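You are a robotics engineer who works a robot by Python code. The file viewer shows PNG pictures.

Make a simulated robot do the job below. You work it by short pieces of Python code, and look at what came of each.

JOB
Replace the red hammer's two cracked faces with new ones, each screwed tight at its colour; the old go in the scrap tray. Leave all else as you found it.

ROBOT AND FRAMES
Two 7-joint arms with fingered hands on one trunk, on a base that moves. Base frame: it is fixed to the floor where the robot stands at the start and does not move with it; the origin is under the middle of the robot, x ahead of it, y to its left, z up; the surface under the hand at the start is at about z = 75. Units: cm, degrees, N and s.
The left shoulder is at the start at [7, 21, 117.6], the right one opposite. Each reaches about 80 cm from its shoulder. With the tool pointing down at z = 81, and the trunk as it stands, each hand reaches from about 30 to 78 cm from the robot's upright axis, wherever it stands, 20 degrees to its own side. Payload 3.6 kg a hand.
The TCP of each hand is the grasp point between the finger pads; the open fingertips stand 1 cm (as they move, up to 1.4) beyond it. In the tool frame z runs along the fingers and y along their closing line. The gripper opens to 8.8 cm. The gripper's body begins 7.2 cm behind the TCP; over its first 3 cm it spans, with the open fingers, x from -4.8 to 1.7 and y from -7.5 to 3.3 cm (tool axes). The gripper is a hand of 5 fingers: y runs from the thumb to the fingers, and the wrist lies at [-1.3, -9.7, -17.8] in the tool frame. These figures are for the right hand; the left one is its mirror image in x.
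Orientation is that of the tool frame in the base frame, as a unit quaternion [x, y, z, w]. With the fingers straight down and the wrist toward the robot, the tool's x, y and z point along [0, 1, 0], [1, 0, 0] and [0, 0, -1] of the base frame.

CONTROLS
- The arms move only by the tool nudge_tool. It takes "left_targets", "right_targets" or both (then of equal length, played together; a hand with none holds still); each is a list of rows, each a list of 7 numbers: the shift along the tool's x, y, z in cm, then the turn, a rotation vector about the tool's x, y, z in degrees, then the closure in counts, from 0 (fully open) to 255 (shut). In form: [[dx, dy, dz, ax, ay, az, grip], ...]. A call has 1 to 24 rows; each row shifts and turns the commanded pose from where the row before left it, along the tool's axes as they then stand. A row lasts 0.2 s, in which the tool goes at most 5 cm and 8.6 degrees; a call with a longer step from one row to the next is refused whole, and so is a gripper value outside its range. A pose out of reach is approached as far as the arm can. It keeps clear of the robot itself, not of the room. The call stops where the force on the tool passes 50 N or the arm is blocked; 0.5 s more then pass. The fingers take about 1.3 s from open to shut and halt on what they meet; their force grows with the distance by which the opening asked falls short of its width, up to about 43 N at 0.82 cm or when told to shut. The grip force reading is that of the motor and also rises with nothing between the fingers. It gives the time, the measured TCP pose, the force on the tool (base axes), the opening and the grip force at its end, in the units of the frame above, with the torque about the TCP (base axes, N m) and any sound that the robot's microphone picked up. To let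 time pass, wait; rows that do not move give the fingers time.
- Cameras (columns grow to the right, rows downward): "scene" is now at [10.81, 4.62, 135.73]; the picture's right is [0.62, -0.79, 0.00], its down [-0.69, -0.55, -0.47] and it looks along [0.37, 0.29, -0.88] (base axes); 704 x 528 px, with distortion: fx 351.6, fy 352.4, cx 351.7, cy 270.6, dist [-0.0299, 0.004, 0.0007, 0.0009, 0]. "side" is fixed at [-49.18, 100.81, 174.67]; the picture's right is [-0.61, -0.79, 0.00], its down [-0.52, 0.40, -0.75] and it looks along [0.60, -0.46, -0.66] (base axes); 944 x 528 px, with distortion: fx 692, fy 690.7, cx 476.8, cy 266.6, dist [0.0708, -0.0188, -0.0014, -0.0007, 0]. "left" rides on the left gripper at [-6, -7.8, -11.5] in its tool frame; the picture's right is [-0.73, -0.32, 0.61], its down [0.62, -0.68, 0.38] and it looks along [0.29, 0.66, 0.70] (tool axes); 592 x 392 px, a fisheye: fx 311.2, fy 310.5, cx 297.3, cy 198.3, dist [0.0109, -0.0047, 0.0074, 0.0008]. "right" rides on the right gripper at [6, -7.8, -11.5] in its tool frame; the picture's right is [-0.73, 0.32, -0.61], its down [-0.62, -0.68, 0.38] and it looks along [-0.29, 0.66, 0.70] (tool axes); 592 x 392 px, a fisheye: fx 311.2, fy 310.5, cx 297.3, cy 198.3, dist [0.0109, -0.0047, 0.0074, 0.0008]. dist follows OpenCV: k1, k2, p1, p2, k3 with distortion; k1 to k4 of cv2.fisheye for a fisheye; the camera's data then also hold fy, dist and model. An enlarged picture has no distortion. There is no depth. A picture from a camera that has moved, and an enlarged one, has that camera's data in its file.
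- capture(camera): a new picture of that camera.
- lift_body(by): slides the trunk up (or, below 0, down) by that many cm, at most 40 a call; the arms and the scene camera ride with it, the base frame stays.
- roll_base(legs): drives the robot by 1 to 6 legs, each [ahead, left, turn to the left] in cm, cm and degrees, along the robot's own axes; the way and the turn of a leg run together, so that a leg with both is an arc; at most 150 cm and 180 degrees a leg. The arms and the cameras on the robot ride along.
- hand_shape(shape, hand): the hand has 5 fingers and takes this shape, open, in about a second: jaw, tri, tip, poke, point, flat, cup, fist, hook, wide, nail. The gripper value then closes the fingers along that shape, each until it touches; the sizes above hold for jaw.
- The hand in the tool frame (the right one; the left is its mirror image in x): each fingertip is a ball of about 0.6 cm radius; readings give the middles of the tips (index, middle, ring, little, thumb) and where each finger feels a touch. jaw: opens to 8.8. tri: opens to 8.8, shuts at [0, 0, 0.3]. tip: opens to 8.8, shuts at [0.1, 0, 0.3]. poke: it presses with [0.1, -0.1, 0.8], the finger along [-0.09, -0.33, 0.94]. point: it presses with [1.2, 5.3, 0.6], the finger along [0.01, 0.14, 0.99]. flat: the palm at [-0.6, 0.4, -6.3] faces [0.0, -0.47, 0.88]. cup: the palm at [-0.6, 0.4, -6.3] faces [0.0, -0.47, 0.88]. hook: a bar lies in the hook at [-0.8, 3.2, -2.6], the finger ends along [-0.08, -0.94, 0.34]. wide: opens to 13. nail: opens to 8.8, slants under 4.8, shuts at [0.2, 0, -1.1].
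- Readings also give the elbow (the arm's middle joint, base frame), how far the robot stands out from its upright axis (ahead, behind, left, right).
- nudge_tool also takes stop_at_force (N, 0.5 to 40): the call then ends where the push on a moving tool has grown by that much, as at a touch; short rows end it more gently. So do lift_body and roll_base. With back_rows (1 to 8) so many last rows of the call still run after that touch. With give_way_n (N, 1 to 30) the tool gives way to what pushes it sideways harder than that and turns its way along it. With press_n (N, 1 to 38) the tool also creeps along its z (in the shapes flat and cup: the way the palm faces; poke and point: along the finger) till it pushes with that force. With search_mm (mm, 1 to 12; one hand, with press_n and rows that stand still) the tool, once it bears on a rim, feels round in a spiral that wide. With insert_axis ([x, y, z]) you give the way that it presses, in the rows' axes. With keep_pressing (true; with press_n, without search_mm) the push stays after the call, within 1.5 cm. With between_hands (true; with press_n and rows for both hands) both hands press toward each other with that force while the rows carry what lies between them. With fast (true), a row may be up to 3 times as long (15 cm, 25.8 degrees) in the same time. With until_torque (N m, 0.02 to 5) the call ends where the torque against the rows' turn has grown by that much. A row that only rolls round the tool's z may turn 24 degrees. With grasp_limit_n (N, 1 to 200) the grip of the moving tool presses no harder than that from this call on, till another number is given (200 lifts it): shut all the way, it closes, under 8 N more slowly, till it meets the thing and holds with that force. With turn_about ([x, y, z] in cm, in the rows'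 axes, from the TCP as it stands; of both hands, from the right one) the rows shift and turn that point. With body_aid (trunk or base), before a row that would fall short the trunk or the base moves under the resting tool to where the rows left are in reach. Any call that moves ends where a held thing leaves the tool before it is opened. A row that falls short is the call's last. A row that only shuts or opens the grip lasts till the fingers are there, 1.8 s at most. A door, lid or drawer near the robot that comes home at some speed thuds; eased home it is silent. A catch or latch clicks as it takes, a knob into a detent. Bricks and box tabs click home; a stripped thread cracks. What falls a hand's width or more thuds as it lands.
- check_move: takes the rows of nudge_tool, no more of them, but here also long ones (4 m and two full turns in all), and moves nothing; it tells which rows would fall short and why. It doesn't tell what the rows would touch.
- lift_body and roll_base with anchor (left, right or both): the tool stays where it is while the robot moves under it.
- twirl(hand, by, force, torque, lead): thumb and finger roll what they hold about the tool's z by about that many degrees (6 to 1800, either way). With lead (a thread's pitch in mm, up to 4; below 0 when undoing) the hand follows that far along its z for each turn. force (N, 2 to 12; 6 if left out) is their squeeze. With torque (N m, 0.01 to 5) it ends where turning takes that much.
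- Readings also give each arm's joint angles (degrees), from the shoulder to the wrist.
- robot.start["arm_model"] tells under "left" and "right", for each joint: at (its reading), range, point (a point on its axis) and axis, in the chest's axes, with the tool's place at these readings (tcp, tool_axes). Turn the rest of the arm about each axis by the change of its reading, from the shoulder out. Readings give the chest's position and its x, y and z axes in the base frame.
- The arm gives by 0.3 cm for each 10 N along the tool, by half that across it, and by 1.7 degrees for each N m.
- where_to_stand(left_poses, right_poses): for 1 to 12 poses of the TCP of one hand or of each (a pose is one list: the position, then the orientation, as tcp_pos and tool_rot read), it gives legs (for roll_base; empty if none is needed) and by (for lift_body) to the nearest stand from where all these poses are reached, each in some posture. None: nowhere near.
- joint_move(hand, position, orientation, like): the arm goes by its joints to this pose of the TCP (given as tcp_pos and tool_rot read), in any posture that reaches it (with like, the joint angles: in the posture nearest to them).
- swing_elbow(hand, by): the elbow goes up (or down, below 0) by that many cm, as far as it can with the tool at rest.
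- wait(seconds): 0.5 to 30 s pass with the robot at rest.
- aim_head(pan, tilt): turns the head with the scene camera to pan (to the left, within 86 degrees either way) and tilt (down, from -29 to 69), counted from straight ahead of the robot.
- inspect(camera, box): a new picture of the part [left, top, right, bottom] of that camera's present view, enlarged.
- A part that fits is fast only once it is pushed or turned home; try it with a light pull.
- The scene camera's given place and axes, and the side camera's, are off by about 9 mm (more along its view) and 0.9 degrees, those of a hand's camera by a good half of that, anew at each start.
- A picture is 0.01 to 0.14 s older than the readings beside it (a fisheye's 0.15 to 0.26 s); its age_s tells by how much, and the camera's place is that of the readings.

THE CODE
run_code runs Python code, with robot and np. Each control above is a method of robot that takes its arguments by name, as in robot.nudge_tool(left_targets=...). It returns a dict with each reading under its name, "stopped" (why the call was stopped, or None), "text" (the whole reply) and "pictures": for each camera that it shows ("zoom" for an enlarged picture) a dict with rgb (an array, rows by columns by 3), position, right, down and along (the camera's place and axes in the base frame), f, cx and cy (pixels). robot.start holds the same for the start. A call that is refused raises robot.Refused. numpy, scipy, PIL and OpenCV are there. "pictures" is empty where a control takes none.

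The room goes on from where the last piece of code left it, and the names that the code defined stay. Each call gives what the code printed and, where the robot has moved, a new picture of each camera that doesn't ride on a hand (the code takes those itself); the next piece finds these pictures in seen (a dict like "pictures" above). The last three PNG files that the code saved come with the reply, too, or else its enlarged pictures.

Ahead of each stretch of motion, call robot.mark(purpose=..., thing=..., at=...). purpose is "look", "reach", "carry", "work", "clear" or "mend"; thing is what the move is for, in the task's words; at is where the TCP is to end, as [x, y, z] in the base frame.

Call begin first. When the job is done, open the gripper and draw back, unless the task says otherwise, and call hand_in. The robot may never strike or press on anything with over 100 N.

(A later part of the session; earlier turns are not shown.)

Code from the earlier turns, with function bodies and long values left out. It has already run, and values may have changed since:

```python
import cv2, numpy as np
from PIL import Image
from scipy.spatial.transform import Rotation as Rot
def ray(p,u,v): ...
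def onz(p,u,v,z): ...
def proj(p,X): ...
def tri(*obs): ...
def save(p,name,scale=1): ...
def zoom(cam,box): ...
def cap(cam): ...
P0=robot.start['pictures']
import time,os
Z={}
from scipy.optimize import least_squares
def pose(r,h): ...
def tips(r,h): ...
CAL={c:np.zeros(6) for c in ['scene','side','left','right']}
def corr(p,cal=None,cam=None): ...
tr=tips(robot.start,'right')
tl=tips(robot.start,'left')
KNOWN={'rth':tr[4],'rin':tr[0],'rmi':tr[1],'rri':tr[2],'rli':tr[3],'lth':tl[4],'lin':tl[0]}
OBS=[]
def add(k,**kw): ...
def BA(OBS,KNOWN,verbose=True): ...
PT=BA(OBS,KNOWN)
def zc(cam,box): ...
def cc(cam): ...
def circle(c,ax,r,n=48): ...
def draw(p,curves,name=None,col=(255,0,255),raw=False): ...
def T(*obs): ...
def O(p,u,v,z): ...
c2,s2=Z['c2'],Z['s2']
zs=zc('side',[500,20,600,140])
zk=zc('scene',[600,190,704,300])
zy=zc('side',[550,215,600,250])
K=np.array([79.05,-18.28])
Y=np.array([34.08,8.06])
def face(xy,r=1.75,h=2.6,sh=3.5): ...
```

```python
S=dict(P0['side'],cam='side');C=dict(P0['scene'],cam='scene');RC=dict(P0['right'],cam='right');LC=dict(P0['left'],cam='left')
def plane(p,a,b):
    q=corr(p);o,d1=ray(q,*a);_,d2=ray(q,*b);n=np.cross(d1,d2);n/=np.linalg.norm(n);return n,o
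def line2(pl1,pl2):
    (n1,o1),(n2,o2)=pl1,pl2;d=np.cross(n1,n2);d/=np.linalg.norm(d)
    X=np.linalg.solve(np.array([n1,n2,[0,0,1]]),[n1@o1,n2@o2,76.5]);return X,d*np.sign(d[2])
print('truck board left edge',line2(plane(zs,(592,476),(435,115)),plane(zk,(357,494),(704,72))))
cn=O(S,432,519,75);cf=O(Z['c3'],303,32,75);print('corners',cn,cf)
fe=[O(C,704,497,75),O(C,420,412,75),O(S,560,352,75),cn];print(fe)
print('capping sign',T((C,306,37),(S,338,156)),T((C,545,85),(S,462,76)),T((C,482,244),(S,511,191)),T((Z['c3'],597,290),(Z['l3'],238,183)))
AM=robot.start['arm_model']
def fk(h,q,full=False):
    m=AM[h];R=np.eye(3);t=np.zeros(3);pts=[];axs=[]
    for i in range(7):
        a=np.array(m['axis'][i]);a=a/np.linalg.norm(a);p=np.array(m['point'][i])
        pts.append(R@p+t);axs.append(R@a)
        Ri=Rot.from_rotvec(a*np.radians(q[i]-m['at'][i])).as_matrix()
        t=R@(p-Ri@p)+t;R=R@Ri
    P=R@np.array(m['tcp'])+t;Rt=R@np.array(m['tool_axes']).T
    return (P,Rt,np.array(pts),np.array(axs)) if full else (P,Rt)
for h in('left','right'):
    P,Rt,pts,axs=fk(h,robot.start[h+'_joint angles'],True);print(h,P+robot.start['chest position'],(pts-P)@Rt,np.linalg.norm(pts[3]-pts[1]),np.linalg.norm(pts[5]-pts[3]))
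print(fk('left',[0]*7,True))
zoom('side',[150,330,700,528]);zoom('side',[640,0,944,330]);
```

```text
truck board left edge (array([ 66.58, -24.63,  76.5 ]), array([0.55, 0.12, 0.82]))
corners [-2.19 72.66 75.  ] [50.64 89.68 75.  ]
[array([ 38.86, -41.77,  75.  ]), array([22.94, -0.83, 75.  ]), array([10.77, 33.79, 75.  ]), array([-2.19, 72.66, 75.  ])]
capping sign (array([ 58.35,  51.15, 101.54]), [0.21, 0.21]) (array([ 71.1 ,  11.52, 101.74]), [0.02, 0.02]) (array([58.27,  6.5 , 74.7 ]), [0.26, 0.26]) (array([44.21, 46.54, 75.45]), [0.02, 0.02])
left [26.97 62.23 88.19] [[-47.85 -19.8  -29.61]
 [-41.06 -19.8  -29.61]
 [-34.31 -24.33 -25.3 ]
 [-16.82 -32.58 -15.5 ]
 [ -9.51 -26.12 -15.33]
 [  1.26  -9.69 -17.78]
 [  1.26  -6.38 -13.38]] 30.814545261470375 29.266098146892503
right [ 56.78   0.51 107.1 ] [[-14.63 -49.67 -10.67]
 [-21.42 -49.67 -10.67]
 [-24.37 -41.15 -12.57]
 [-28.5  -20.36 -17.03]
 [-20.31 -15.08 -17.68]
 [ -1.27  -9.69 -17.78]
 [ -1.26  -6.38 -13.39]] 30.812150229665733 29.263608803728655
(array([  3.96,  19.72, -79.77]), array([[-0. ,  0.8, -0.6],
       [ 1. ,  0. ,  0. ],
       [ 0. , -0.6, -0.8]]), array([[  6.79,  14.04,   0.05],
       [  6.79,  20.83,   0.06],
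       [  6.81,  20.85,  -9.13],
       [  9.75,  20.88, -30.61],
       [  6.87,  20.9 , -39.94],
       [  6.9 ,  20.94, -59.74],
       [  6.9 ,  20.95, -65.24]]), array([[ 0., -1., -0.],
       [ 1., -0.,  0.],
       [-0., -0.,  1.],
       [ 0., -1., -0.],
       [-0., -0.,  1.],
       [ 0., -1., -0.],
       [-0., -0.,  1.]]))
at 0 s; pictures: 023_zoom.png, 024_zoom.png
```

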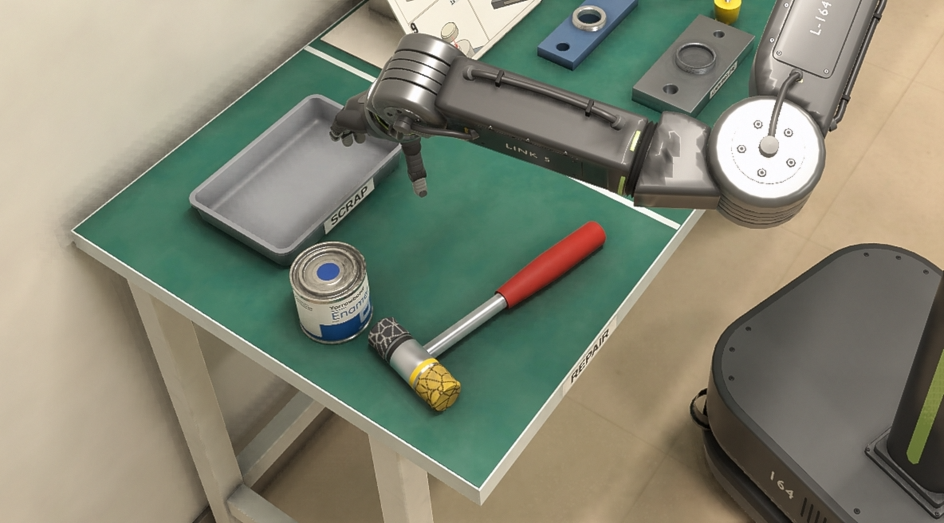

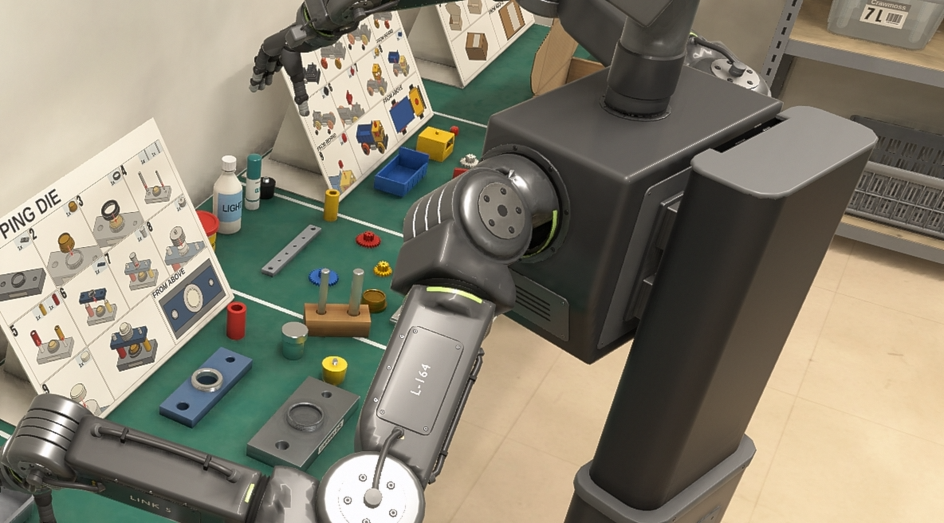

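```python
B0=np.array([-2.19,72.66,0]);HD=18.7
bw=np.array([np.cos(np.radians(HD)),np.sin(np.radians(HD)),0]);bu=np.array([bw[1],-bw[0],0])
def B(u,w,z): return B0+u*bu+w*bw+np.array([0,0,z])
def toB(X): X=np.array(X,float);return np.array([(X-B0)@bu,(X-B0)@bw,X[2]])
zh=zc('side',[340,385,450,480]);zh2=zc('side',[300,330,540,490])
he=O(zh2,727,112,76.3);hs=O(zh,742,99,76.6);print('handle end',he,'grip start',hs)
ye=O(zh,563,408,76.9);print('yellow end',ye)
hc=np.array([13.0,69.0,76.9])
def fit_h(x):
    c=np.array([x[0],x[1],76.9]);a=np.array([np.cos(x[2]),np.sin(x[2]),0]);return c,a
def hammer_curves(c,a,hdir,L=2.5,r=1.75):
    cv=[circle(c+a*s,a,rr) for s,rr in [(-L-2.6,1.85),(-L,r),(L,r),(L+2.6,1.85)]]
    cv.append(np.array([c,c+hdir*25]));return cv
mid=O(zh,455,292,76.9);print('mid',mid)
hd=(he-hs);hd/=np.linalg.norm(hd);a=np.cross([0,0,1],hd);a/=np.linalg.norm(a);print(hd,a)
c=hs+hd*((ye-hs)@hd);c[2]=76.9;print(c,(ye-c)@a,np.linalg.norm(hs-c),np.linalg.norm(he-c))
draw(zh,hammer_curves(c,a,hd),'a.png');draw(Z['l3'],hammer_curves(c,a,hd),'b.png');draw(Z['c3'],hammer_curves(c,a,hd),'c.png')
print('can',toB(PT['can']),'hammer',toB(c),'black',toB([79.15,-18.35,75]),'yellow',toB(PT['ystud']))
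for uv in[(314,89),(522,141),(443,267),(219,199)]: print('tray',toB(O(Z['c3'],*uv,78.5)))
for uv in[(366,100),(162,272),(318,366)]: print('tray',toB(O(Z['s3'],*uv,78.5)))
```

```text
handle end [14.85 45.76 76.3 ] grip start [13.55 59.03 76.6 ]
yellow end [ 7.42 69.91 76.9 ]
mid [12.8  70.25 76.9 ]
[ 0.1  -0.99 -0.02] [ 1.   0.1 -0. ]
[12.43 70.41 76.9 ] -5.028389235996327 11.439113290278916 24.772958944702392
can [ 8.09 24.24 81.84] hammer [ 6.82 13.12 76.9 ] black [112.28  47.87  75.  ] yellow [72.82 13.64 78.37]
tray [ 9.54 45.63 78.5 ]
tray [28.97 45.73 78.5 ]
tray [29.19 31.53 78.5 ]
tray [ 9.18 32.02 78.5 ]
tray [28.82 45.86 78.5 ]
tray [ 9.35 45.69 78.5 ]
tray [ 9.16 31.9  78.5 ]
at 0 s; pictures: a.png, b.png, c.png
```

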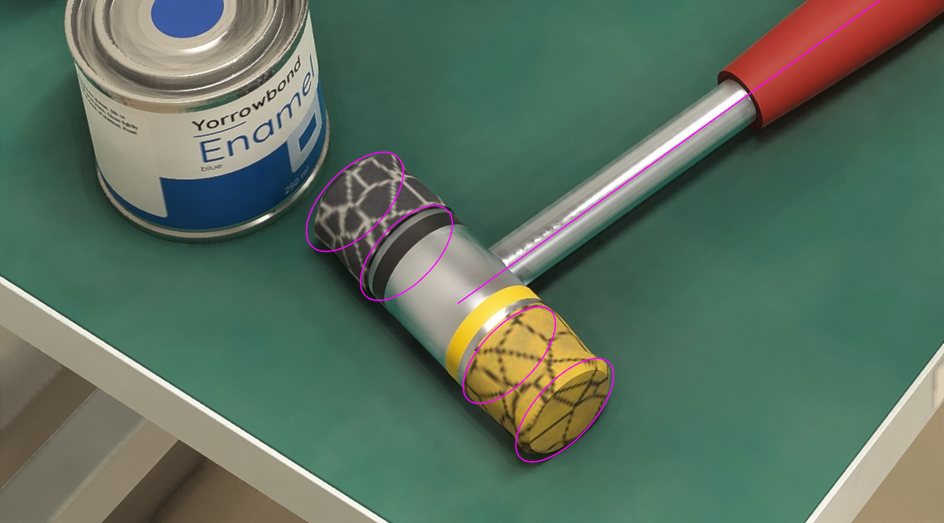

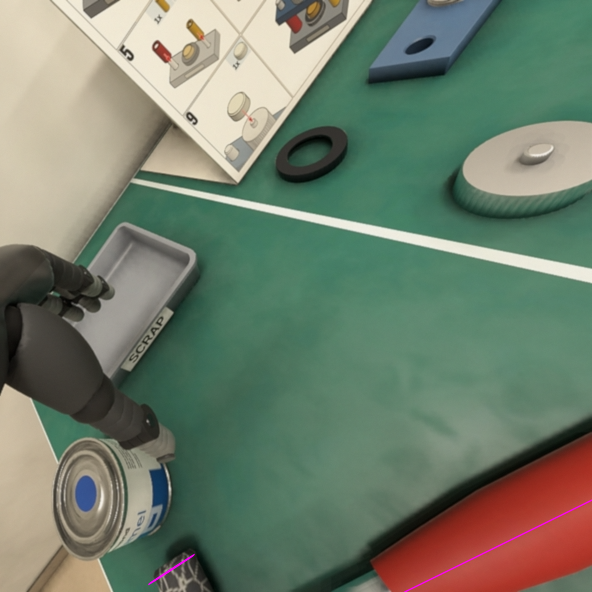

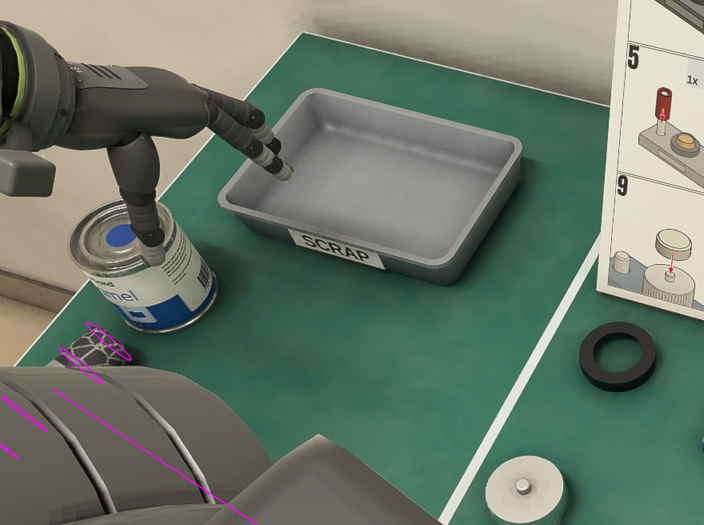

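```python
HC=np.array([12.5,70.4,76.78]);HA=np.array([0.995,0.1,0]);HDIR=np.array([0.1,-0.995,0])
_A={h:(np.array(AM[h]['axis'])/np.linalg.norm(AM[h]['axis'],axis=1)[:,None],np.array(AM[h]['point']),np.array(AM[h]['at']),np.array(AM[h]['tcp']),Rot.from_matrix(np.array(AM[h]['tool_axes']).T).as_matrix()) for h in AM}
def _sk(a): return np.array([[0,-a[2],a[1]],[a[2],0,-a[0]],[-a[1],a[0],0]])
_K={h:[(_sk(a),_sk(a)@_sk(a)) for a in _A[h][0]] for h in AM}
I3=np.eye(3)
def fk(h,q,full=False):
    ax,pt,at,tcp,ta=_A[h];R=I3;t=np.zeros(3);pts=np.zeros((7,3));axs=np.zeros((7,3))
    th=np.radians(np.array(q)-at);s=np.sin(th);c=1-np.cos(th)
    for i in range(7):
        pts[i]=R@pt[i]+t;axs[i]=R@ax[i]
        R=R@(I3+s[i]*_K[h][i][0]+c[i]*_K[h][i][1]);t=pts[i]-R@pt[i]
    return (R@tcp+t,R@ta,pts,axs) if full else (R@tcp+t,R@ta)
LIM=np.array(AM['left']['range']);MID=LIM.mean(1);HALF=(LIM[:,1]-LIM[:,0])/2
def rv(R): return cv2.Rodrigues(R)[0].ravel()
def ik(h,P,R,q0,it=40,gain=1.0):
    q=np.array(q0,float)
    for k in range(it):
        p,r,pts,axs=fk(h,q,True)
        e=np.concatenate([(P-p)/30,rv(R@r.T)])
        J=np.vstack([np.cross(axs,p-pts).T/30,axs.T])
        Ji=J.T@np.linalg.inv(J@J.T+1e-4*np.eye(6))
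        x=(q-MID)/HALF;g=-gain*0.25*x**7*(100/HALF)
        ey=pts[3][1]*(1 if h=='left' else -1)
        if ey<24 and pts[3][0]<22: g[1]+=gain*0.02*(24-ey)
        if k>it-5: g*=0
        dq=Ji@e+(np.eye(7)-Ji@J)@g
        n=np.abs(dq).max()
        if n>0.35: dq*=0.35/n
        q=np.clip(q+np.degrees(dq),LIM[:,0],LIM[:,1])
    p,r=fk(h,q)
    return q,np.linalg.norm(P-p)+np.degrees(np.linalg.norm(rv(R@r.T)))*0.3
def margin(q): return np.minimum(q-LIM[:,0],LIM[:,1]-q).min()
def Rz(d): return Rot.from_euler('z',d,degrees=True).as_matrix()
def Rax(a,d): a=np.array(a,float);return Rot.from_rotvec(a/np.linalg.norm(a)*np.radians(d)).as_matrix()
def Ryz(y,z):
    z=np.array(z,float);z/=np.linalg.norm(z);y=np.array(y,float);y=y-z*(y@z);y/=np.linalg.norm(y);return np.array([np.cross(y,z),y,z]).T
def dirh(d): return np.array([np.cos(np.radians(d)),np.sin(np.radians(d)),0])
def Rdown(yaw): return Ryz(dirh(yaw),[0,0,-1])
def inchest(st,P,R):
    x,y,hd,z=st;Rc=Rz(hd);return Rc.T@(np.array(P)-np.array([x,y,z])-Rc@[0.45,0.3,0]),Rc.T@R
SEED={'right':[[40,40,-60,90,-100,55,-100],[40,40,-60,90,70,-55,80],[20,30,-30,90,0,20,0]],'left':[[40,40,60,90,100,55,100],[40,40,60,90,-70,-55,-80],[20,30,30,90,0,20,0]]}
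def sols(h,st,P,R,seeds=None):
    p,r=inchest(st,P,R);out=[]
    for s in (seeds or SEED[h]):
        q,e=ik(h,p,r,s)
        if e<0.3: out.append((round(margin(q),1),np.round(q)))
    return sorted(out,key=lambda a:-a[0])
Gh=HC+HDIR*4.5;Gh[2]=76.3;Rh=Rdown(5.7)
t0=time.time()
for u0 in(30,36,42):
  for w0 in(-30,-24):
    for hd in(0,10,18.7):
      for z in(117.6,125):
        b=B(u0,w0,0);st=(b[0],b[1],hd,z)
        s1=sols('right',st,Gh,Rh,SEED['right'][:1]);s2=sols('right',st,[34.1,8.06,76.6],Rdown(0),SEED['right'][:1]);s3=sols('left',st,B(19,38,79),Rdown(10),SEED['left'][1:2])
        print(u0,w0,hd,z,s1[:1],[s[0] for s in s2],[s[0] for s in s3])
print(time.time()-t0)
```

```text
30 -30 0 117.6 [] [np.float64(15.9)] [np.float64(12.4)]
30 -30 0 125 [] [np.float64(9.1)] [np.float64(18.1)]
30 -30 10 117.6 [] [np.float64(12.3)] [np.float64(16.5)]
30 -30 10 125 [] [np.float64(4.8)] [np.float64(19.3)]
30 -30 18.7 117.6 [] [np.float64(7.6)] [np.float64(20.0)]
30 -30 18.7 125 [] [np.float64(0.9)] [np.float64(15.7)]
30 -24 0 117.6 [] [np.float64(10.1)] [np.float64(6.9)]
30 -24 0 125 [] [np.float64(2.7)] [np.float64(20.7)]
30 -24 10 117.6 [] [np.float64(5.1)] [np.float64(10.2)]
30 -24 10 125 [] [] [np.float64(23.8)]
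30 -24 18.7 117.6 [] [] [np.float64(13.4)]
30 -24 18.7 125 [] [] [np.float64(24.0)]
36 -30 0 117.6 [] [np.float64(9.9)] [np.float64(11.3)]
36 -30 0 125 [] [np.float64(2.2)] [np.float64(14.9)]
36 -30 10 117.6 [] [np.float64(6.2)] [np.float64(15.3)]
36 -30 10 125 [] [] [np.float64(17.5)]
36 -30 18.7 117.6 [] [np.float64(2.6)] [np.float64(19.9)]
36 -30 18.7 125 [] [] [np.float64(16.7)]
36 -24 0 117.6 [] [np.float64(3.6)] [np.float64(5.2)]
36 -24 0 125 [] [] [np.float64(19.4)]
36 -24 10 117.6 [] [] [np.float64(9.4)]
36 -24 10 125 [] [] [np.float64(23.0)]
36 -24 18.7 117.6 [] [] [np.float64(12.4)]
36 -24 18.7 125 [] [] [np.float64(23.6)]
42 -30 0 117.6 [] [np.float64(7.0)] [np.float64(11.3)]
42 -30 0 125 [] [] [np.float64(17.0)]
42 -30 10 117.6 [] [np.float64(2.8)] [np.float64(13.4)]
42 -30 10 125 [] [] [np.float64(16.5)]
42 -30 18.7 117.6 [] [] [np.float64(17.1)]
42 -30 18.7 125 [] [] [np.float64(16.9)]
42 -24 0 117.6 [] [np.float64(0.0)] [np.float64(6.4)]
42 -24 0 125 [] [] [np.float64(8.9)]
42 -24 10 117.6 [] [] [np.float64(6.7)]
42 -24 10 125 [] [] [np.float64(19.5)]
42 -24 18.7 117.6 [] [] [np.float64(11.1)]
42 -24 18.7 125 [] [] [np.float64(21.2)]
1.9859731197357178
at 0 s; pictures: none, as the robot has not moved
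```

```python
res=[]
for u0 in(8,14,20,26):
  for w0 in(-36,-31,-26):
    for hd in(0,10,18.7,28):
      for z in(112,117.6,125):
        b=B(u0,w0,0);st=(b[0],b[1],hd,z)
        s1=sols('right',st,Gh,Rax(HA,8)@Rh,SEED['right'][:1])
        s2=sols('right',st,[34.1,8.06,76.6],Rdown(-15),SEED['right'][:1])
        s3=sols('left',st,B(17,36.5,78),Rax(-bu,-15)@Rdown(10),SEED['left'][1:2])
        m=[float(s[0][0]) if s else -1 for s in(s1,s2,s3)]
        res.append((min(m),u0,w0,hd,z,m,s1[0][1] if s1 else None))
res.sort(key=lambda a:-a[0])
for r in res[:25]: print(r)
print((Rax(HA,8)@Rh)[:,2],(Rax(-bu,-15)@Rdown(10))[:,2])
```

```text
(16.4, 14, -36, 10, 117.6, [16.4, 38.9, 18.0], array([  78.,   -2., -123.,   87., -144.,   65.,  -56.]))
(15.7, 14, -36, 10, 112, [15.7, 38.8, 20.5], array([  89.,   -2., -124.,   94., -136.,   65.,  -54.]))
(15.1, 8, -31, 0, 112, [15.1, 21.2, 19.1], array([  90.,   -2., -125.,  104., -142.,   66.,  -53.]))
(14.8, 8, -36, 10, 112, [16.4, 17.7, 14.8], array([  89.,    9., -124.,  102., -142.,   65.,  -55.]))
(14.1, 20, -36, 18.7, 117.6, [14.1, 23.5, 14.3], array([  80.,   -4., -126.,   85., -140.,   67.,  -49.]))
(13.9, 20, -36, 18.7, 112, [13.9, 28.8, 18.2], array([  91.,   -4., -126.,   93., -131.,   67.,  -47.]))
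(13.7, 8, -31, 0, 117.6, [13.7, 16.3, 24.1], array([  78.,   -1., -125.,   97., -150.,   66.,  -56.]))
(13.3, 8, -31, 10, 112, [13.3, 25.2, 20.2], array([  94.,    6., -130.,  112., -143.,   68.,  -43.]))
(12.7, 8, -31, 10, 117.6, [12.7, 24.2, 18.7], array([  82.,    7., -130.,  105., -151.,   68.,  -45.]))
(12.7, 14, -31, 10, 112, [12.7, 35.2, 22.5], array([  94.,   -5., -129.,  104., -137.,   68.,  -42.]))
(12.4, 14, -36, 0, 112, [12.4, 34.5, 23.7], array([  82.,  -11., -117.,   85., -138.,   65.,  -66.]))
(12.4, 14, -31, 0, 117.6, [12.4, 35.1, 27.8], array([  76.,  -11., -123.,   89., -147.,   68.,  -57.]))
(12.2, 14, -36, 0, 117.6, [12.2, 32.5, 22.6], array([  72.,  -11., -117.,   77., -146.,   63.,  -68.]))
(12.2, 14, -31, 10, 117.6, [12.2, 31.4, 23.4], array([  82.,   -4., -129.,   97., -145.,   69.,  -44.]))
(12.1, 14, -31, 18.7, 112, [12.1, 35.8, 19.0], array([  97.,    1., -134.,  111., -137.,   69.,  -32.]))
(11.8, 26, -36, 28, 112, [12.7, 20.4, 11.8], array([  92.,   -5., -128.,   90., -126.,   68.,  -42.]))
(11.7, 8, -26, 0, 112, [11.7, 26.4, 12.6], array([  94.,   -5., -130.,  114., -143.,   69.,  -41.]))
(11.7, 20, -36, 10, 112, [11.7, 29.3, 23.0], array([  85.,  -11., -120.,   84., -133.,   68.,  -57.]))
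(11.7, 20, -36, 10, 117.6, [11.7, 25.3, 21.7], array([  74.,  -11., -120.,   76., -142.,   66.,  -60.]))
(11.6, 14, -31, 0, 112, [11.6, 37.1, 19.4], array([  87.,  -11., -122.,   96., -138.,   68.,  -54.]))
(11.3, 14, -36, 18.7, 112, [14.6, 39.9, 11.3], array([  93.,    6., -128.,  102., -137.,   66.,  -45.]))
(11.3, 20, -31, 28, 112, [11.3, 18.6, 16.4], array([  99.,   -2., -135.,  109., -130.,   70.,  -26.]))
(11.2, 20, -31, 18.7, 112, [11.2, 24.3, 23.1], array([  95.,   -8., -130.,  102., -131.,   70.,  -35.]))
(10.9, 14, -31, 18.7, 117.6, [10.9, 29.6, 16.8], array([  86.,    2., -134.,  104., -145.,   70.,  -34.]))
(10.8, 8, -31, 18.7, 112, [10.8, 29.0, 12.2], array([  96.,   13., -135.,  119., -145.,   70.,  -35.]))
[-0.01  0.14 -0.99] [ 0.25  0.08 -0.97]
at 0 s; pictures: none, as the robot has not moved
```

```python
def fmt(s): return ' '.join('%5.0f'%a for a in s)
def solc(h,P,R,seeds=None):
    out=[]
    for s in (seeds or SEED[h]):
        q,e=ik(h,np.array(P,float),R,s,it=60)
        if e<0.3: out.append(q)
    return out
def show(h,q): 
    pts=fk(h,q,True)[2];return '[%s] m%3.0f el %s'%(fmt(q),margin(q),fmt(pts[3]))
W=np.array([46,0,-22.])
for nm,y in(('thumb up',[0,0,-1]),('thumb down',[0,0,1])):
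    for psi in(0,20,40,60,80,100):
        R=Ryz(y,dirh(psi));P=W-4.5*R[:,0]
        print(nm,psi,' | '.join(show('right',q) for q in solc('right',P,R,[[40,20,-60,90,-120,55,-60],[40,40,-60,90,70,-55,80],[20,30,-30,90,0,20,0]])))
for yaw in range(-180,91,20):
    print('T',yaw,' | '.join(show('left',q) for q in solc('left',W+[0,0,4],Rdown(yaw),SEED['left'][:2])))
```

```text
thumb up 0 [  115   -14  -132   116  -131    76   146] m  5 el    34   -12    11 | [  116   -15  -132   116    50   -75   -33] m  6 el    34   -11    11
thumb up 20 [  109     0  -132   128  -154    74   134] m  7 el    36   -19     8 | [  110    -1  -133   128    27   -73   -45] m  8 el    36   -19     9
thumb up 40 [   84    31  -112   134    13   -63   -92] m 10 el    34   -35    -4
thumb up 60 [   37    41   -61   132  -141    56    18] m 12 el    23   -39   -19 | [   12    20   -33   132    38   -75   172] m  0 el    15   -30   -28 | [   44    44   -69   132  -142    52    24] m 12 el    24   -40   -17
thumb up 80 [   43    47   -61   124  -105    48   -18] m 20 el    23   -42   -16 | [   32    41   -47   124    72   -58   158] m 14 el    21   -40   -20 | [   50    50   -70   124  -104    43   -16] m 20 el    24   -43   -13
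thumb up 100 [   58    48   -74   111   -71    52   -55] m 29 el    26   -42   -11 | [   58    48   -74   111   109   -52   125] m 29 el    26   -42   -11 | [   58    48   -74   111   -71    52   -55] m 29 el    26   -42   -11
thumb down 0 [    2    17   -50   104  -121   -59   114] m 22 el    10   -28   -30 | [   -7     9   -38   104    44    49   -57] m 32 el     5   -24   -31
thumb down 20 [   15    32   -61   105  -114   -57   131] m 24 el    15   -35   -26 | [   -8    10   -27   105    16    34   -14] m 33 el     5   -25   -31
thumb down 40 [    5    23   -35    98  -164   -38  -172] m  0 el    12   -32   -29 | [   -3     8   -18    98   -21    39    36] m 31 el     8   -25   -31 | [    4    22   -33    98    12    38    10] m 43 el    11   -31   -29
thumb down 60 [   32    36   -65    87  -148   -54  -164] m  8 el    22   -37   -22 | [   10    16   -25    87   -20    51    52] m 30 el    15   -29   -29 | [   21    29   -47    87    12    50    30] m 31 el    18   -34   -25
thumb down 80 [   50    31   -86    69  -147   -72  -146] m  9 el    28   -34   -18 | [   34    26   -55    69     4    67    50] m 14 el    24   -32   -23 | [   34    26   -55    69     4    67    50] m 14 el    24   -32   -23
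thumb down 100 
T -180 
T -160 
T -140 [   97    19  -102    79   -44    79    92] m  2 el    37    28     3
T -120 
T -100 
T -80 
T -60 
T -40 
T -20 
T 0 
T 20 
T 40 
T 60 
T 80
at 0 s; pictures: none, as the robot has not moved
```

```python
print(fk('left',[60,30,-70,90,-100,50,-100])[0],fk('right',[60,30,-70,90,-100,50,-100])[0])
SEED['left']=SEED['right']=[[60,30,-70,90,-110,55,-90],[60,30,-70,90,70,-55,90],[20,30,-30,90,0,20,0]]
for Wz in(-18,-26):
  for yaw in range(-140,81,20):
    print('T',Wz,yaw,' | '.join(show('left',q) for q in solc('left',[46,0,Wz],Rdown(yaw),SEED['left'][:2])))
print(robot.start['left_joint angles'])
for s in sols('left',(-0.15,-0.05,0,117.6),*pose(robot.start,'left')): print(s)
```

```text
[ 53.02  -4.09 -25.09] [ 53.03   3.77 -25.09]
T -18 -140 [  102    18  -109    79   143   -76   -92] m  5 el    36    28     5
T -18 -120 [   96    26  -100    88   130   -66   -68] m 15 el    35    32     3
T -18 -100 [   92    32   -93    98   115   -58   -41] m 23 el    34    35     1
T -18 -80 [   90    36   -90   107    96   -53   -11] m 28 el    33    36    -0
T -18 -60 [  100    36  -102   114   -99    46  -156] m 16 el    33    36     4 | [   92    37   -93   114    78   -53    22] m 28 el    33    37     1
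T -18 -40 [  104    33  -106   119  -115    53  -123] m 25 el    33    35     6 | [  101    34  -102   119    64   -56    56] m 25 el    34    35     5
T -18 -20 [  114    25  -115   121  -119    59   -92] m 22 el    34    31    11 | [  113    26  -114   121    61   -60    87] m 21 el    34    32    10
T -18 0 [  123    14  -124   119  -112    62   -68] m 19 el    33    26    15 | [  123    14  -123   119    68   -63   111] m 18 el    33    26    15
T -18 20 [  129     3  -128   114   -98    65   -53] m 16 el    32    20    18 | [  129     3  -128   114    82   -66   127] m 15 el    32    20    18
T -18 40 [  131    -5  -131   106   -82    69   -43] m 12 el    31    16    19 | [  131    -5  -131   106    98   -69   137] m 12 el    31    16    19
T -18 60 [  132   -11  -134    97   -67    74   -36] m  7 el    30    13    18 | [  132   -12  -134    97   113   -73   144] m  8 el    30    13    18
T -18 80 [  130   -16  -138    88   -53    80   -29] m  1 el    30    10    17 | [  130   -16  -138    88   127   -79   151] m  2 el    30    10    17
T -26 -140 [   92    17  -109    76   135   -72   -95] m  9 el    37    27     0
T -26 -120 [   86    25   -99    86   122   -63   -71] m 18 el    36    31    -3
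T -26 -100 [   80    31   -91    96   105   -55   -44] m 26 el    34    34    -5
T -26 -80 [   76    35   -88   105    86   -51   -13] m 30 el    33    36    -6
T -26 -60 [   94    34  -110   112  -112    38  -151] m 21 el    34    35     1 | [   77    36   -91   112    65   -51    21] m 30 el    33    37    -6
T -26 -40 [   90    33  -105   117  -130    53  -120] m 27 el    34    35    -1 | [   85    34  -100   117    50   -56    56] m 25 el    34    35    -3
T -26 -20 [  100    24  -117   118  -134    61   -88] m 20 el    36    31     4 | [   98    25  -115   118    46   -62    90] m 19 el    36    31     3
T -26 0 [  111    11  -127   117  -125    64   -61] m 17 el    36    25     9 | [  109    13  -126   117    54   -66   118] m 15 el    36    25     9
T -26 20 [  116     1  -132   112  -111    66   -44] m 15 el    35    19    12 | [  115     2  -131   112    69   -68   135] m 13 el    35    19    12
T -26 40 [  118    -7  -134   104   -94    70   -34] m 11 el    34    15    13 | [  118    -7  -133   104    86   -70   146] m 11 el    34    15    12
T -26 60 [  118   -12  -136    95   -78    74   -27] m  7 el    34    12    12 | [  118   -12  -136    95   102   -73   153] m  8 el    34    12    12
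T -26 80 [  117   -16  -138    85   -64    78   -21] m  3 el    34    11    11 | [  117   -16  -139    85   117   -78   159] m  3 el    33    10    11
[-46.4, 47.2, 61.1, 93.9, 83.4, -66.4, -36.4]
(np.float64(29.1), array([  82.,  118., -109.,   93.,  122.,  -33.,  -46.]))
(np.float64(15.2), array([-47.,  48.,  60.,  93., -96.,  66., 143.]))
at 0 s; pictures: none, as the robot has not moved
```

```python
robot.mark(purpose='reach',thing='new black face',at=[79.15,-18.35,76.8])
r=robot.hand_shape(shape='tri',hand='right');print(r['text']);LAST=r
Z['c5']=zc('scene',[560,0,704,180]);Z['s5']=zc('side',[500,0,660,90]);Z['r5']=cc('right')
save(Z['c5'],'a.png');save(Z['s5'],'b.png');save(Z['r5'],'c.png',1.6)
```

```text
time: 0.9
left_tcp_pos: [27.04, 62.26, 87.84]
left_tool_rot: [0.707, 0.707, -0.002, 0.001]
left_force: [0.0, -1.1, -0.2]
left_ft_torque: [-0.04, 0.0, 0.03]
left_finger_gap: 8.74
left_finger_force: 0.1
left_shape: jaw
left_fingertips: [[-0.4, 4.88, 0.16], [0.92, 5.05, 0.38], [2.26, 5.05, 0.04], [3.51, 4.75, -1.6], [0.01, -4.96, 0.15]]
left_joint angles: [-46.4, 47.4, 61.0, 93.7, 83.5, -66.4, -36.4]
left_elbow: [-5.9, 45.33, 103.74]
right_tcp_pos: [56.78, 0.56, 106.97]
right_tool_rot: [0.707, 0.707, -0.002, 0.0]
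right_force: [-0.8, 0.3, 0.0]
right_ft_torque: [-0.03, -0.01, 0.02]
right_finger_gap: 8.62
right_finger_force: 0.1
right_shape: tri
right_fingertips: [[0.63, 4.95, 0.2], [-0.79, 4.92, 0.27], [-2.1, -0.72, -4.12], [-3.11, -0.66, -4.75], [0.05, -5.0, 0.06]]
right_joint angles: [102.6, 18.7, -93.1, 93.3, -113.9, 80.9, -102.9]
right_elbow: [36.41, -27.97, 124.25]
trunk travel left (down, up): [-71.2, 22.8]
robot x, y, heading: [-0.15, -0.05, -0.1]
stands out: [63.2, 26.7, 68.6, 33.9]
chest position: [0.29, 0.29, 117.61]
chest axes: [[1.0, 0.0, -0.0017], [0.0, 1.0, -0.0017], [0.0017, 0.0017, 1.0]]
head pan, tilt: [38.3, 61.6]
at 1 s; pictures: scene, side, a.png, b.png, c.png
```

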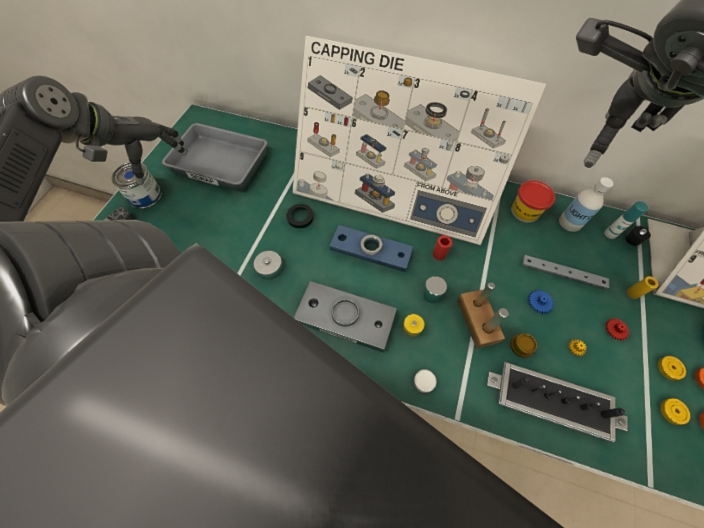

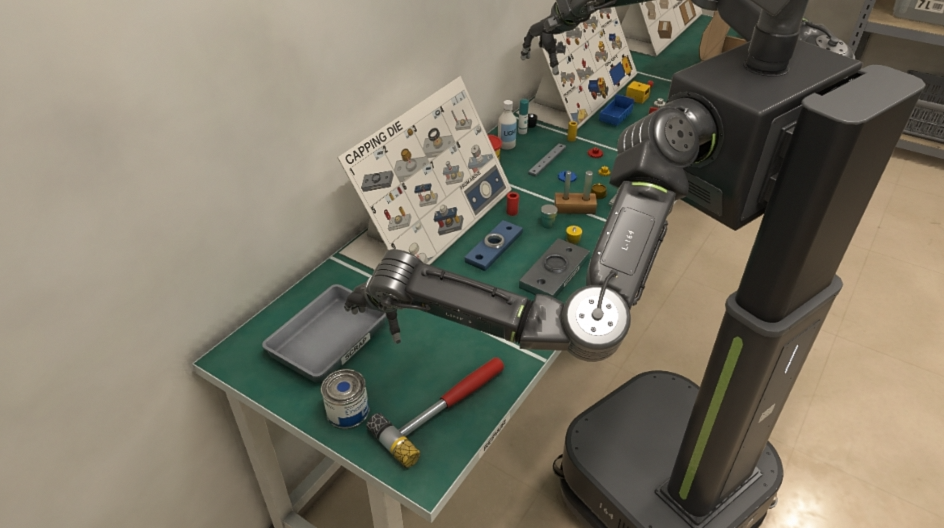

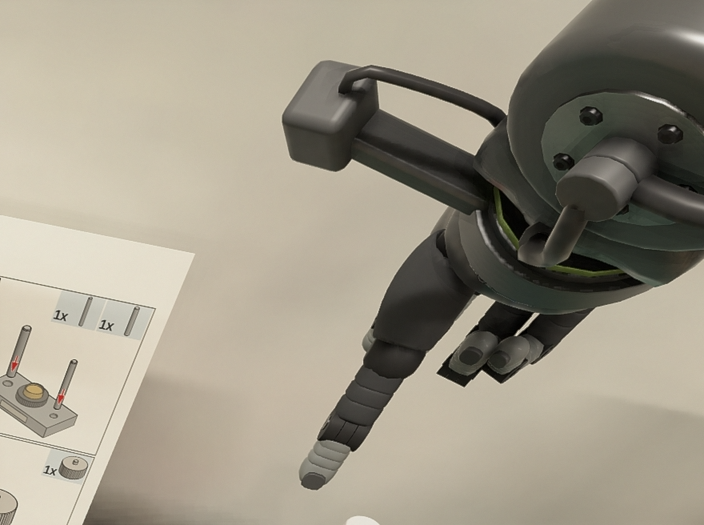

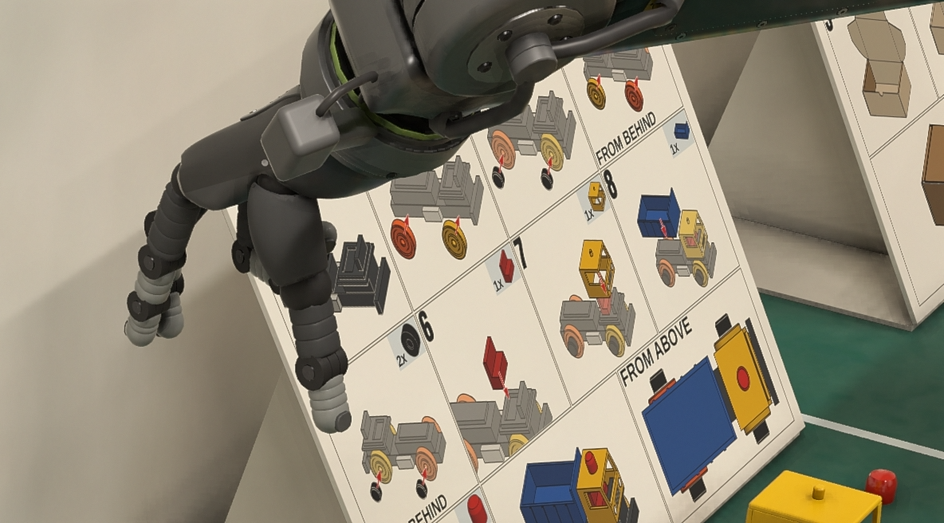

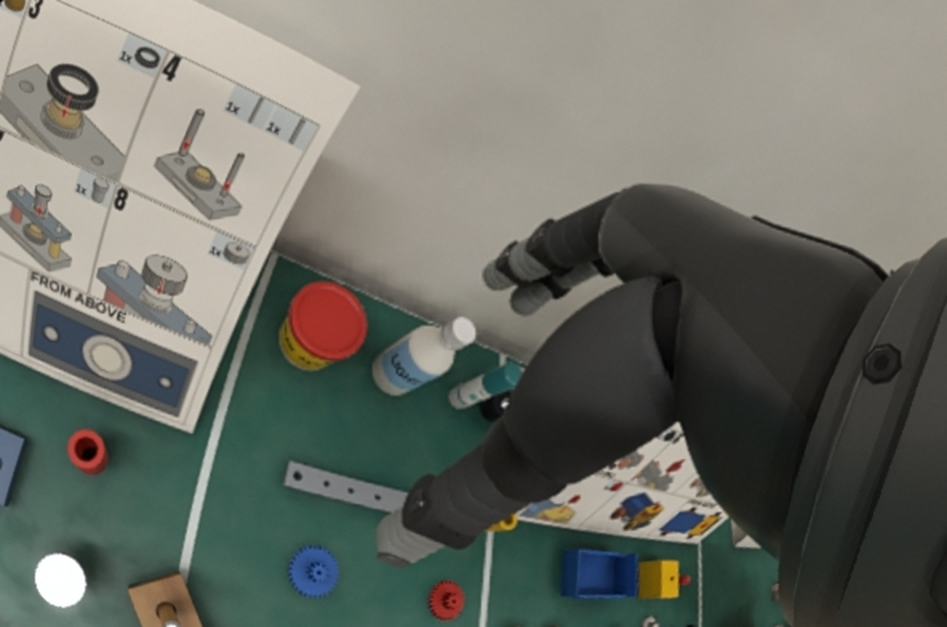

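```python
p,R=pose(LAST,'right');c5,s5,r5=Z['c5'],Z['s5'],Z['r5']
def tt(*o): X,e=T(*o);return (X-p)@R,e
print('cam',tt((c5,330,112),(s5,298,135)))
print('th IP',tt((c5,341,428),(s5,320,372),(r5,440/1.6,512/1.6)))
print('th MCP',tt((c5,392,356),(s5,304,288),(r5,535/1.6,450/1.6)))
print('th base',tt((c5,432,280),(s5,283,225),(r5,600/1.6,370/1.6)))
print('stub',tt((c5,587,196),(s5,535,63)))
print('knuckle',tt((s5,200,178),(r5,645/1.6,235/1.6)))
print('PIP',tt((s5,160,260),(r5,545/1.6,250/1.6)))
a7=np.array([0,0.604,0.797]);W7=np.array([-1.27,-9.69,-17.78]);n7=np.array([0,-0.797,0.604])
def seg(a,b,r1,r2=None,n=4):
    r2=r1 if r2 is None else r2
    return [(*(np.array(a)+(np.array(b)-np.array(a))*t),r1+(r2-r1)*t) for t in np.linspace(0,1,n)]
def handmodel(gap=8.7,hand='right',shape='tri'):
    g=gap/2+0.6;S=[]
    ip=np.array([0.05,-0.85*g-0.65,-1.7]);mcp=np.array([0.05,-0.52*g-1.85,-4.5]);base=np.array([0,-3.0-0.1*g,-7.6])
    S+=seg([0.05,-g,0.15],ip,0.62,0.85)+seg(ip,mcp,0.85,1.0)+seg(mcp,base,1.1,1.55)
    fing=[(0.63,0.5),(-0.79,-0.95)] if shape=='tri' else [(0.3,0.5)] if shape=='tip' else [(0.5,0.5),(-0.9,-0.95),(-2.3,-2.4),(-3.6,-3.8)]
    for xt,xk in fing:
        kn=np.array([xk,2.7,-6.3]);pip=np.array([(xt+xk)/2,2.3+0.45*g,-3.1])
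        S+=seg([xt,g,0.25-(1.6 if xt<-3 else 0)],pip,0.62,0.85,5)+seg(pip,kn,0.85,1.0)
    if shape!='jaw':
        for xt,xk in [(-2.1,-2.4),(-3.1,-3.8)]+([(-0.9,-0.95)] if shape=='tip' else []):
            S+=seg([xt,-0.7,-4.3],[xk*.9,1.3,-3.0],0.65,0.8,3)+seg([xk*.9,1.3,-3.0],[xk,2.4,-6.3],0.85,0.95)
    for x in(0.5,-0.8,-2.2,-3.55):
        S+=seg([x,2.2,-6.9],[x*0.85-0.2,-3.3,-10.3],1.25,1.5,5)
    for s,rr in((7.4,2.6),(5.6,2.7),(3.6,2.4)):
        for t in np.linspace(0,2*np.pi,12,endpoint=False):
            S.append((*(W7+s*a7+rr*(np.cos(t)*np.array([1,0,0])+np.sin(t)*n7)),1.0))
    S.append((*W7,5.0))
    S.append((6.3,-8.5,-12.2,1.6));S+=seg([5.5,-8.3,-12.2],[2,-7,-12.3],0.9)
    S=np.array(S)
    if hand=='left': S[:,0]*=-1
    return S
def drawballs(pic,P,R,S,name=None,col=(255,0,255)):
    q=corr(pic);im=np.ascontiguousarray(pic['rgb']).copy();X=P+S[:,:3]@R.T;uv=proj(q,X);d=(X-q['position'])@q['along']
    for (u,v),dd,rr in zip(uv,d,S[:,3]):
        if dd>3: cv2.circle(im,(int(u),int(v)),int(q['f']*rr/dd),col,1,cv2.LINE_AA)
    if name: Image.fromarray(im).save(name)
    return im
Hm=handmodel()
drawballs(c5,p,R,Hm,'a.png');drawballs(s5,p,R,Hm,'b.png');drawballs(Z['c3'],*pose(LAST,'left'),handmodel(hand='left',shape='jaw'),'c.png');
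```

```text
cam (array([  6.36,  -8.93, -13.32]), [0.05, 0.05])
th IP (array([ 0.14, -4.31, -1.45]), [0.12, 0.17, 0.08])
th MCP (array([ 0.24, -3.27, -4.3 ]), [0.07, 0.12, 0.12])
th base (array([ 0.86, -2.55, -6.62]), [0.2, 0.15, 0.17])
stub (array([ -0.28, -13.2 , -15.35]), [0.06, 0.06])
knuckle (array([ 0.39,  2.35, -6.53]), [0.03, 0.03])
PIP (array([ 1.05,  3.61, -3.13]), [0.02, 0.02])
at 1 s; pictures: a.png, b.png, c.png
```

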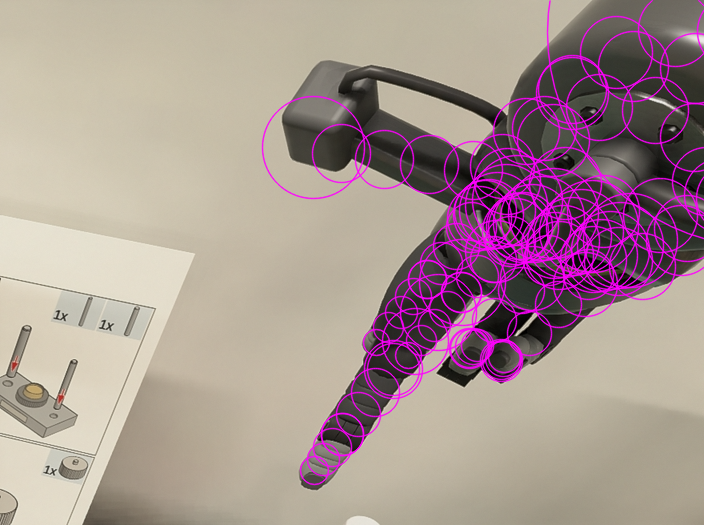

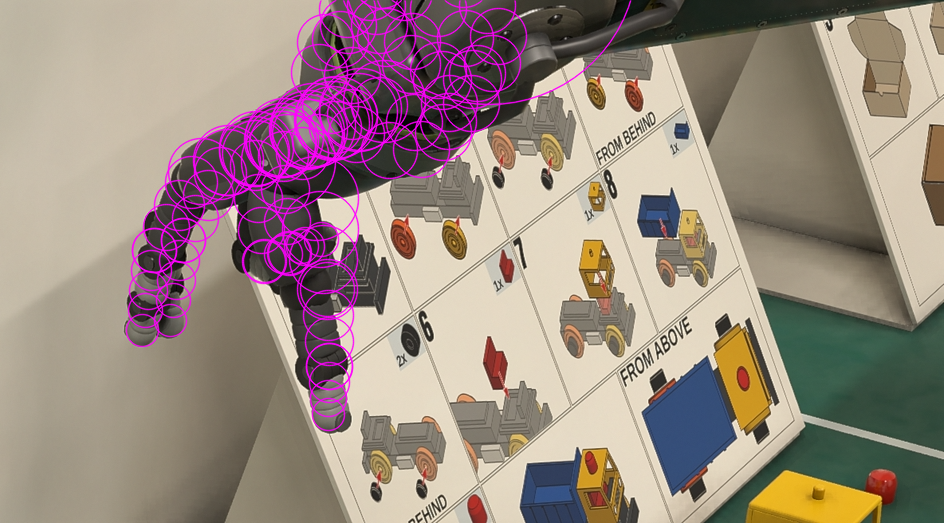

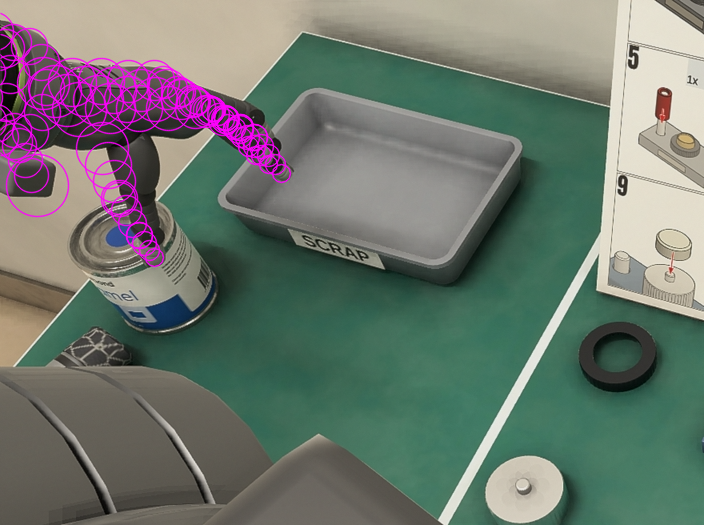

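```python
def handmodel(gap=8.7,hand='right',shape='tri'):
    g=gap/2+0.6;S=[];dg=g-4.95
    ip=np.array([0.14,-4.3-0.75*dg,-1.5]);mcp=np.array([0.24,-3.3-0.35*dg,-4.3]);base=np.array([0.3,-2.4-0.05*dg,-7.0])
    S+=seg([0.05,-g,0.15],ip,0.65,0.9)+seg(ip,mcp,0.85,1.0)+seg(mcp,base,1.1,1.5)
    fing=[(0.63,0.5),(-0.79,-0.95)] if shape=='tri' else [(0.3,0.5)] if shape=='tip' else [(0.5,0.5),(-0.9,-0.95),(-2.3,-2.4),(-3.6,-3.8)]
    for xt,xk in fing:
        kn=np.array([xk,2.4,-6.4]);pip=np.array([(xt+xk)/2,3.7+0.3*dg,-3.1])
        S+=seg([xt,g,0.25-(1.6 if xt<-3 else 0)],pip,0.65,0.95,5)+seg(pip,kn,0.95,1.0)
    if shape!='jaw':
        for xt,xk in [(-2.1,-2.4),(-3.1,-3.8)]+([(-0.9,-0.95)] if shape=='tip' else []):
            S+=seg([xt,-0.7,-4.3],[xk*.9,1.5,-3.2],0.65,0.9,3)+seg([xk*.9,1.5,-3.2],[xk,2.4,-6.3],0.9,0.95)
    for x in(0.5,-0.8,-2.2,-3.55):
        S+=seg([x,2.0,-6.9],[x*0.85-0.2,-3.3,-10.0],1.25,1.6,5)
    for s,rr in((7.4,2.8),(5.6,3.0),(3.6,2.8)):
        for t in np.linspace(0,2*np.pi,12,endpoint=False):
            S.append((*(W7+s*a7+rr*(np.cos(t)*np.array([1,0,0])+np.sin(t)*n7)),1.0))
    S.append((*W7,5.2))
    S.append((6.3,-8.7,-12.8,1.7));S+=seg([5.5,-8.5,-12.8],[2,-7,-12.5],0.9)
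    S=np.array(S)
    if hand=='left': S[:,0]*=-1
    return S
pb=np.array([86.82,-19.4,75.14]);pc=T((zk,357,494),(zs,592,476));print(pc);pc=pc[0]
ed=(pb-pc);ed[2]=0;ed/=np.linalg.norm(ed);nu=np.array([ed[1],-ed[0],0]);print(np.degrees(np.arctan2(ed[1],ed[0])))
def onplane(p,u,v,o,n):
    a,d=ray(corr(p),u,v);return a+d*((o-a)@n)/(d@n)
e1=onplane(zs,435,115,pc,nu);e2=onplane(zk,704,72,pc,nu);print(e1,e2,(e1-pc)/np.linalg.norm(e1-pc),(e2-pc)/np.linalg.norm(e2-pc))
es=(e1-pc)/np.linalg.norm(e1-pc);en=np.cross(nu,es)
GL=np.array([77.8,-14.12]);OIL=np.array([75.05,-6.15]);KF=np.array([79.15,-18.35])
def dcyl(X,xy,r,top):
    a=np.linalg.norm(X[:,:2]-xy,axis=1)-r;b=X[:,2]-top
    return np.where((a>0)&(b>0),np.hypot(a,b),np.maximum(a,b))
def dboard(X):
    d=X-pc;a=-(d@nu);b=np.abs(d@es-15.2)-15.5;c=np.abs(d@en)-0.5
    return np.linalg.norm(np.maximum(np.stack([a,b,c],1),0),axis=1)
def clear(P,R,S):
    X=P+S[:,:3]@R.T;r=S[:,3]
    return np.array([(dcyl(X,GL,1.1,84.4)-r).min(),(dboard(X)-r).min(),(np.minimum(dcyl(X,OIL,2.5,85),dcyl(X,OIL,1.3,87.9))-r).min(),(dcyl(X,np.array([66.6,-22.3]),1.1,79.9)-r).min()])
Hm=handmodel(5.2)
out=[]
for yaw in range(-50,11,5):
  for pit in(0,8,15,22):
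    for lean in(-5,0,5,10):
        R=Rdown(yaw)@Rax([1,0,0],-pit)@Rax([0,1,0],lean);P=np.array([*KF,76.6])-R@[0,0,0.25]
        c=clear(P,R,Hm);out.append((c.min(),yaw,pit,lean,c,R[:,2]))
out.sort(key=lambda a:-a[0])
for pit in(0,8,15,22):
    for o in [o for o in out if o[2]==pit][:4]: print(o)
```

```text
(array([ 66.99, -24.61,  76.93]), [0.08, 0.08])
14.718273635966636
[ 79.75 -21.26  96.92] [ 76.4  -22.14  92.25] [0.53 0.14 0.83] [0.52 0.14 0.84]
(np.float64(0.8605145937018972), -30, 0, 5, array([0.86, 0.97, 1.45, 7.83]), array([ 0.04,  0.08, -1.  ]))
(np.float64(0.728737291931413), -35, 0, 10, array([0.91, 0.73, 2.12, 7.15]), array([ 0.1 ,  0.14, -0.98]))
(np.float64(0.7219873189683876), -15, 0, 0, array([0.84, 0.72, 2.12, 7.8 ]), array([ 0.,  0., -1.]))
(np.float64(0.6603957097516635), -35, 0, 5, array([0.66, 1.26, 1.12, 7.9 ]), array([ 0.05,  0.07, -1.  ]))
(np.float64(1.0076506212699772), -25, 8, 5, array([1.01, 1.02, 1.62, 6.39]), array([ 0.16,  0.02, -0.99]))
(np.float64(0.9524094469077102), -15, 8, 0, array([0.95, 1.01, 2.55, 6.42]), array([ 0.13, -0.04, -0.99]))
(np.float64(0.8757418983407955), -35, 8, 10, array([0.88, 1.1 , 1.04, 6.22]), array([ 0.21,  0.06, -0.98]))
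(np.float64(0.7333756726166696), -30, 8, 10, array([1.16, 0.73, 1.91, 5.95]), array([ 0.21,  0.08, -0.98]))
(np.float64(1.1602256863361022), -25, 15, 5, array([1.16, 1.34, 1.92, 5.44]), array([ 0.27, -0.03, -0.96]))
(np.float64(1.148059775465672), -30, 15, 10, array([1.15, 1.15, 2.15, 4.98]), array([ 0.31,  0.02, -0.95]))
(np.float64(0.9237368599916305), -15, 15, 0, array([0.92, 1.22, 2.69, 5.24]), array([ 0.25, -0.07, -0.97]))
(np.float64(0.9168584028217328), -20, 15, 5, array([1.42, 0.92, 2.79, 4.95]), array([ 0.27, -0.01, -0.96]))
(np.float64(1.2524508438003457), -20, 22, 5, array([1.35, 1.25, 2.99, 3.94]), array([ 0.38, -0.05, -0.92]))
(np.float64(1.1574278611869402), -30, 22, 10, array([1.16, 1.38, 1.88, 4.09]), array([ 0.41, -0.03, -0.91]))
(np.float64(1.1490318727477966), -25, 22, 5, array([1.15, 1.59, 1.9 , 4.44]), array([ 0.38, -0.08, -0.92]))
(np.float64(1.0942540381394583), -25, 22, 10, array([1.45, 1.09, 2.94, 3.59]), array([ 0.41,  0.  , -0.91]))
at 1 s; pictures: none, as the robot has not moved
```

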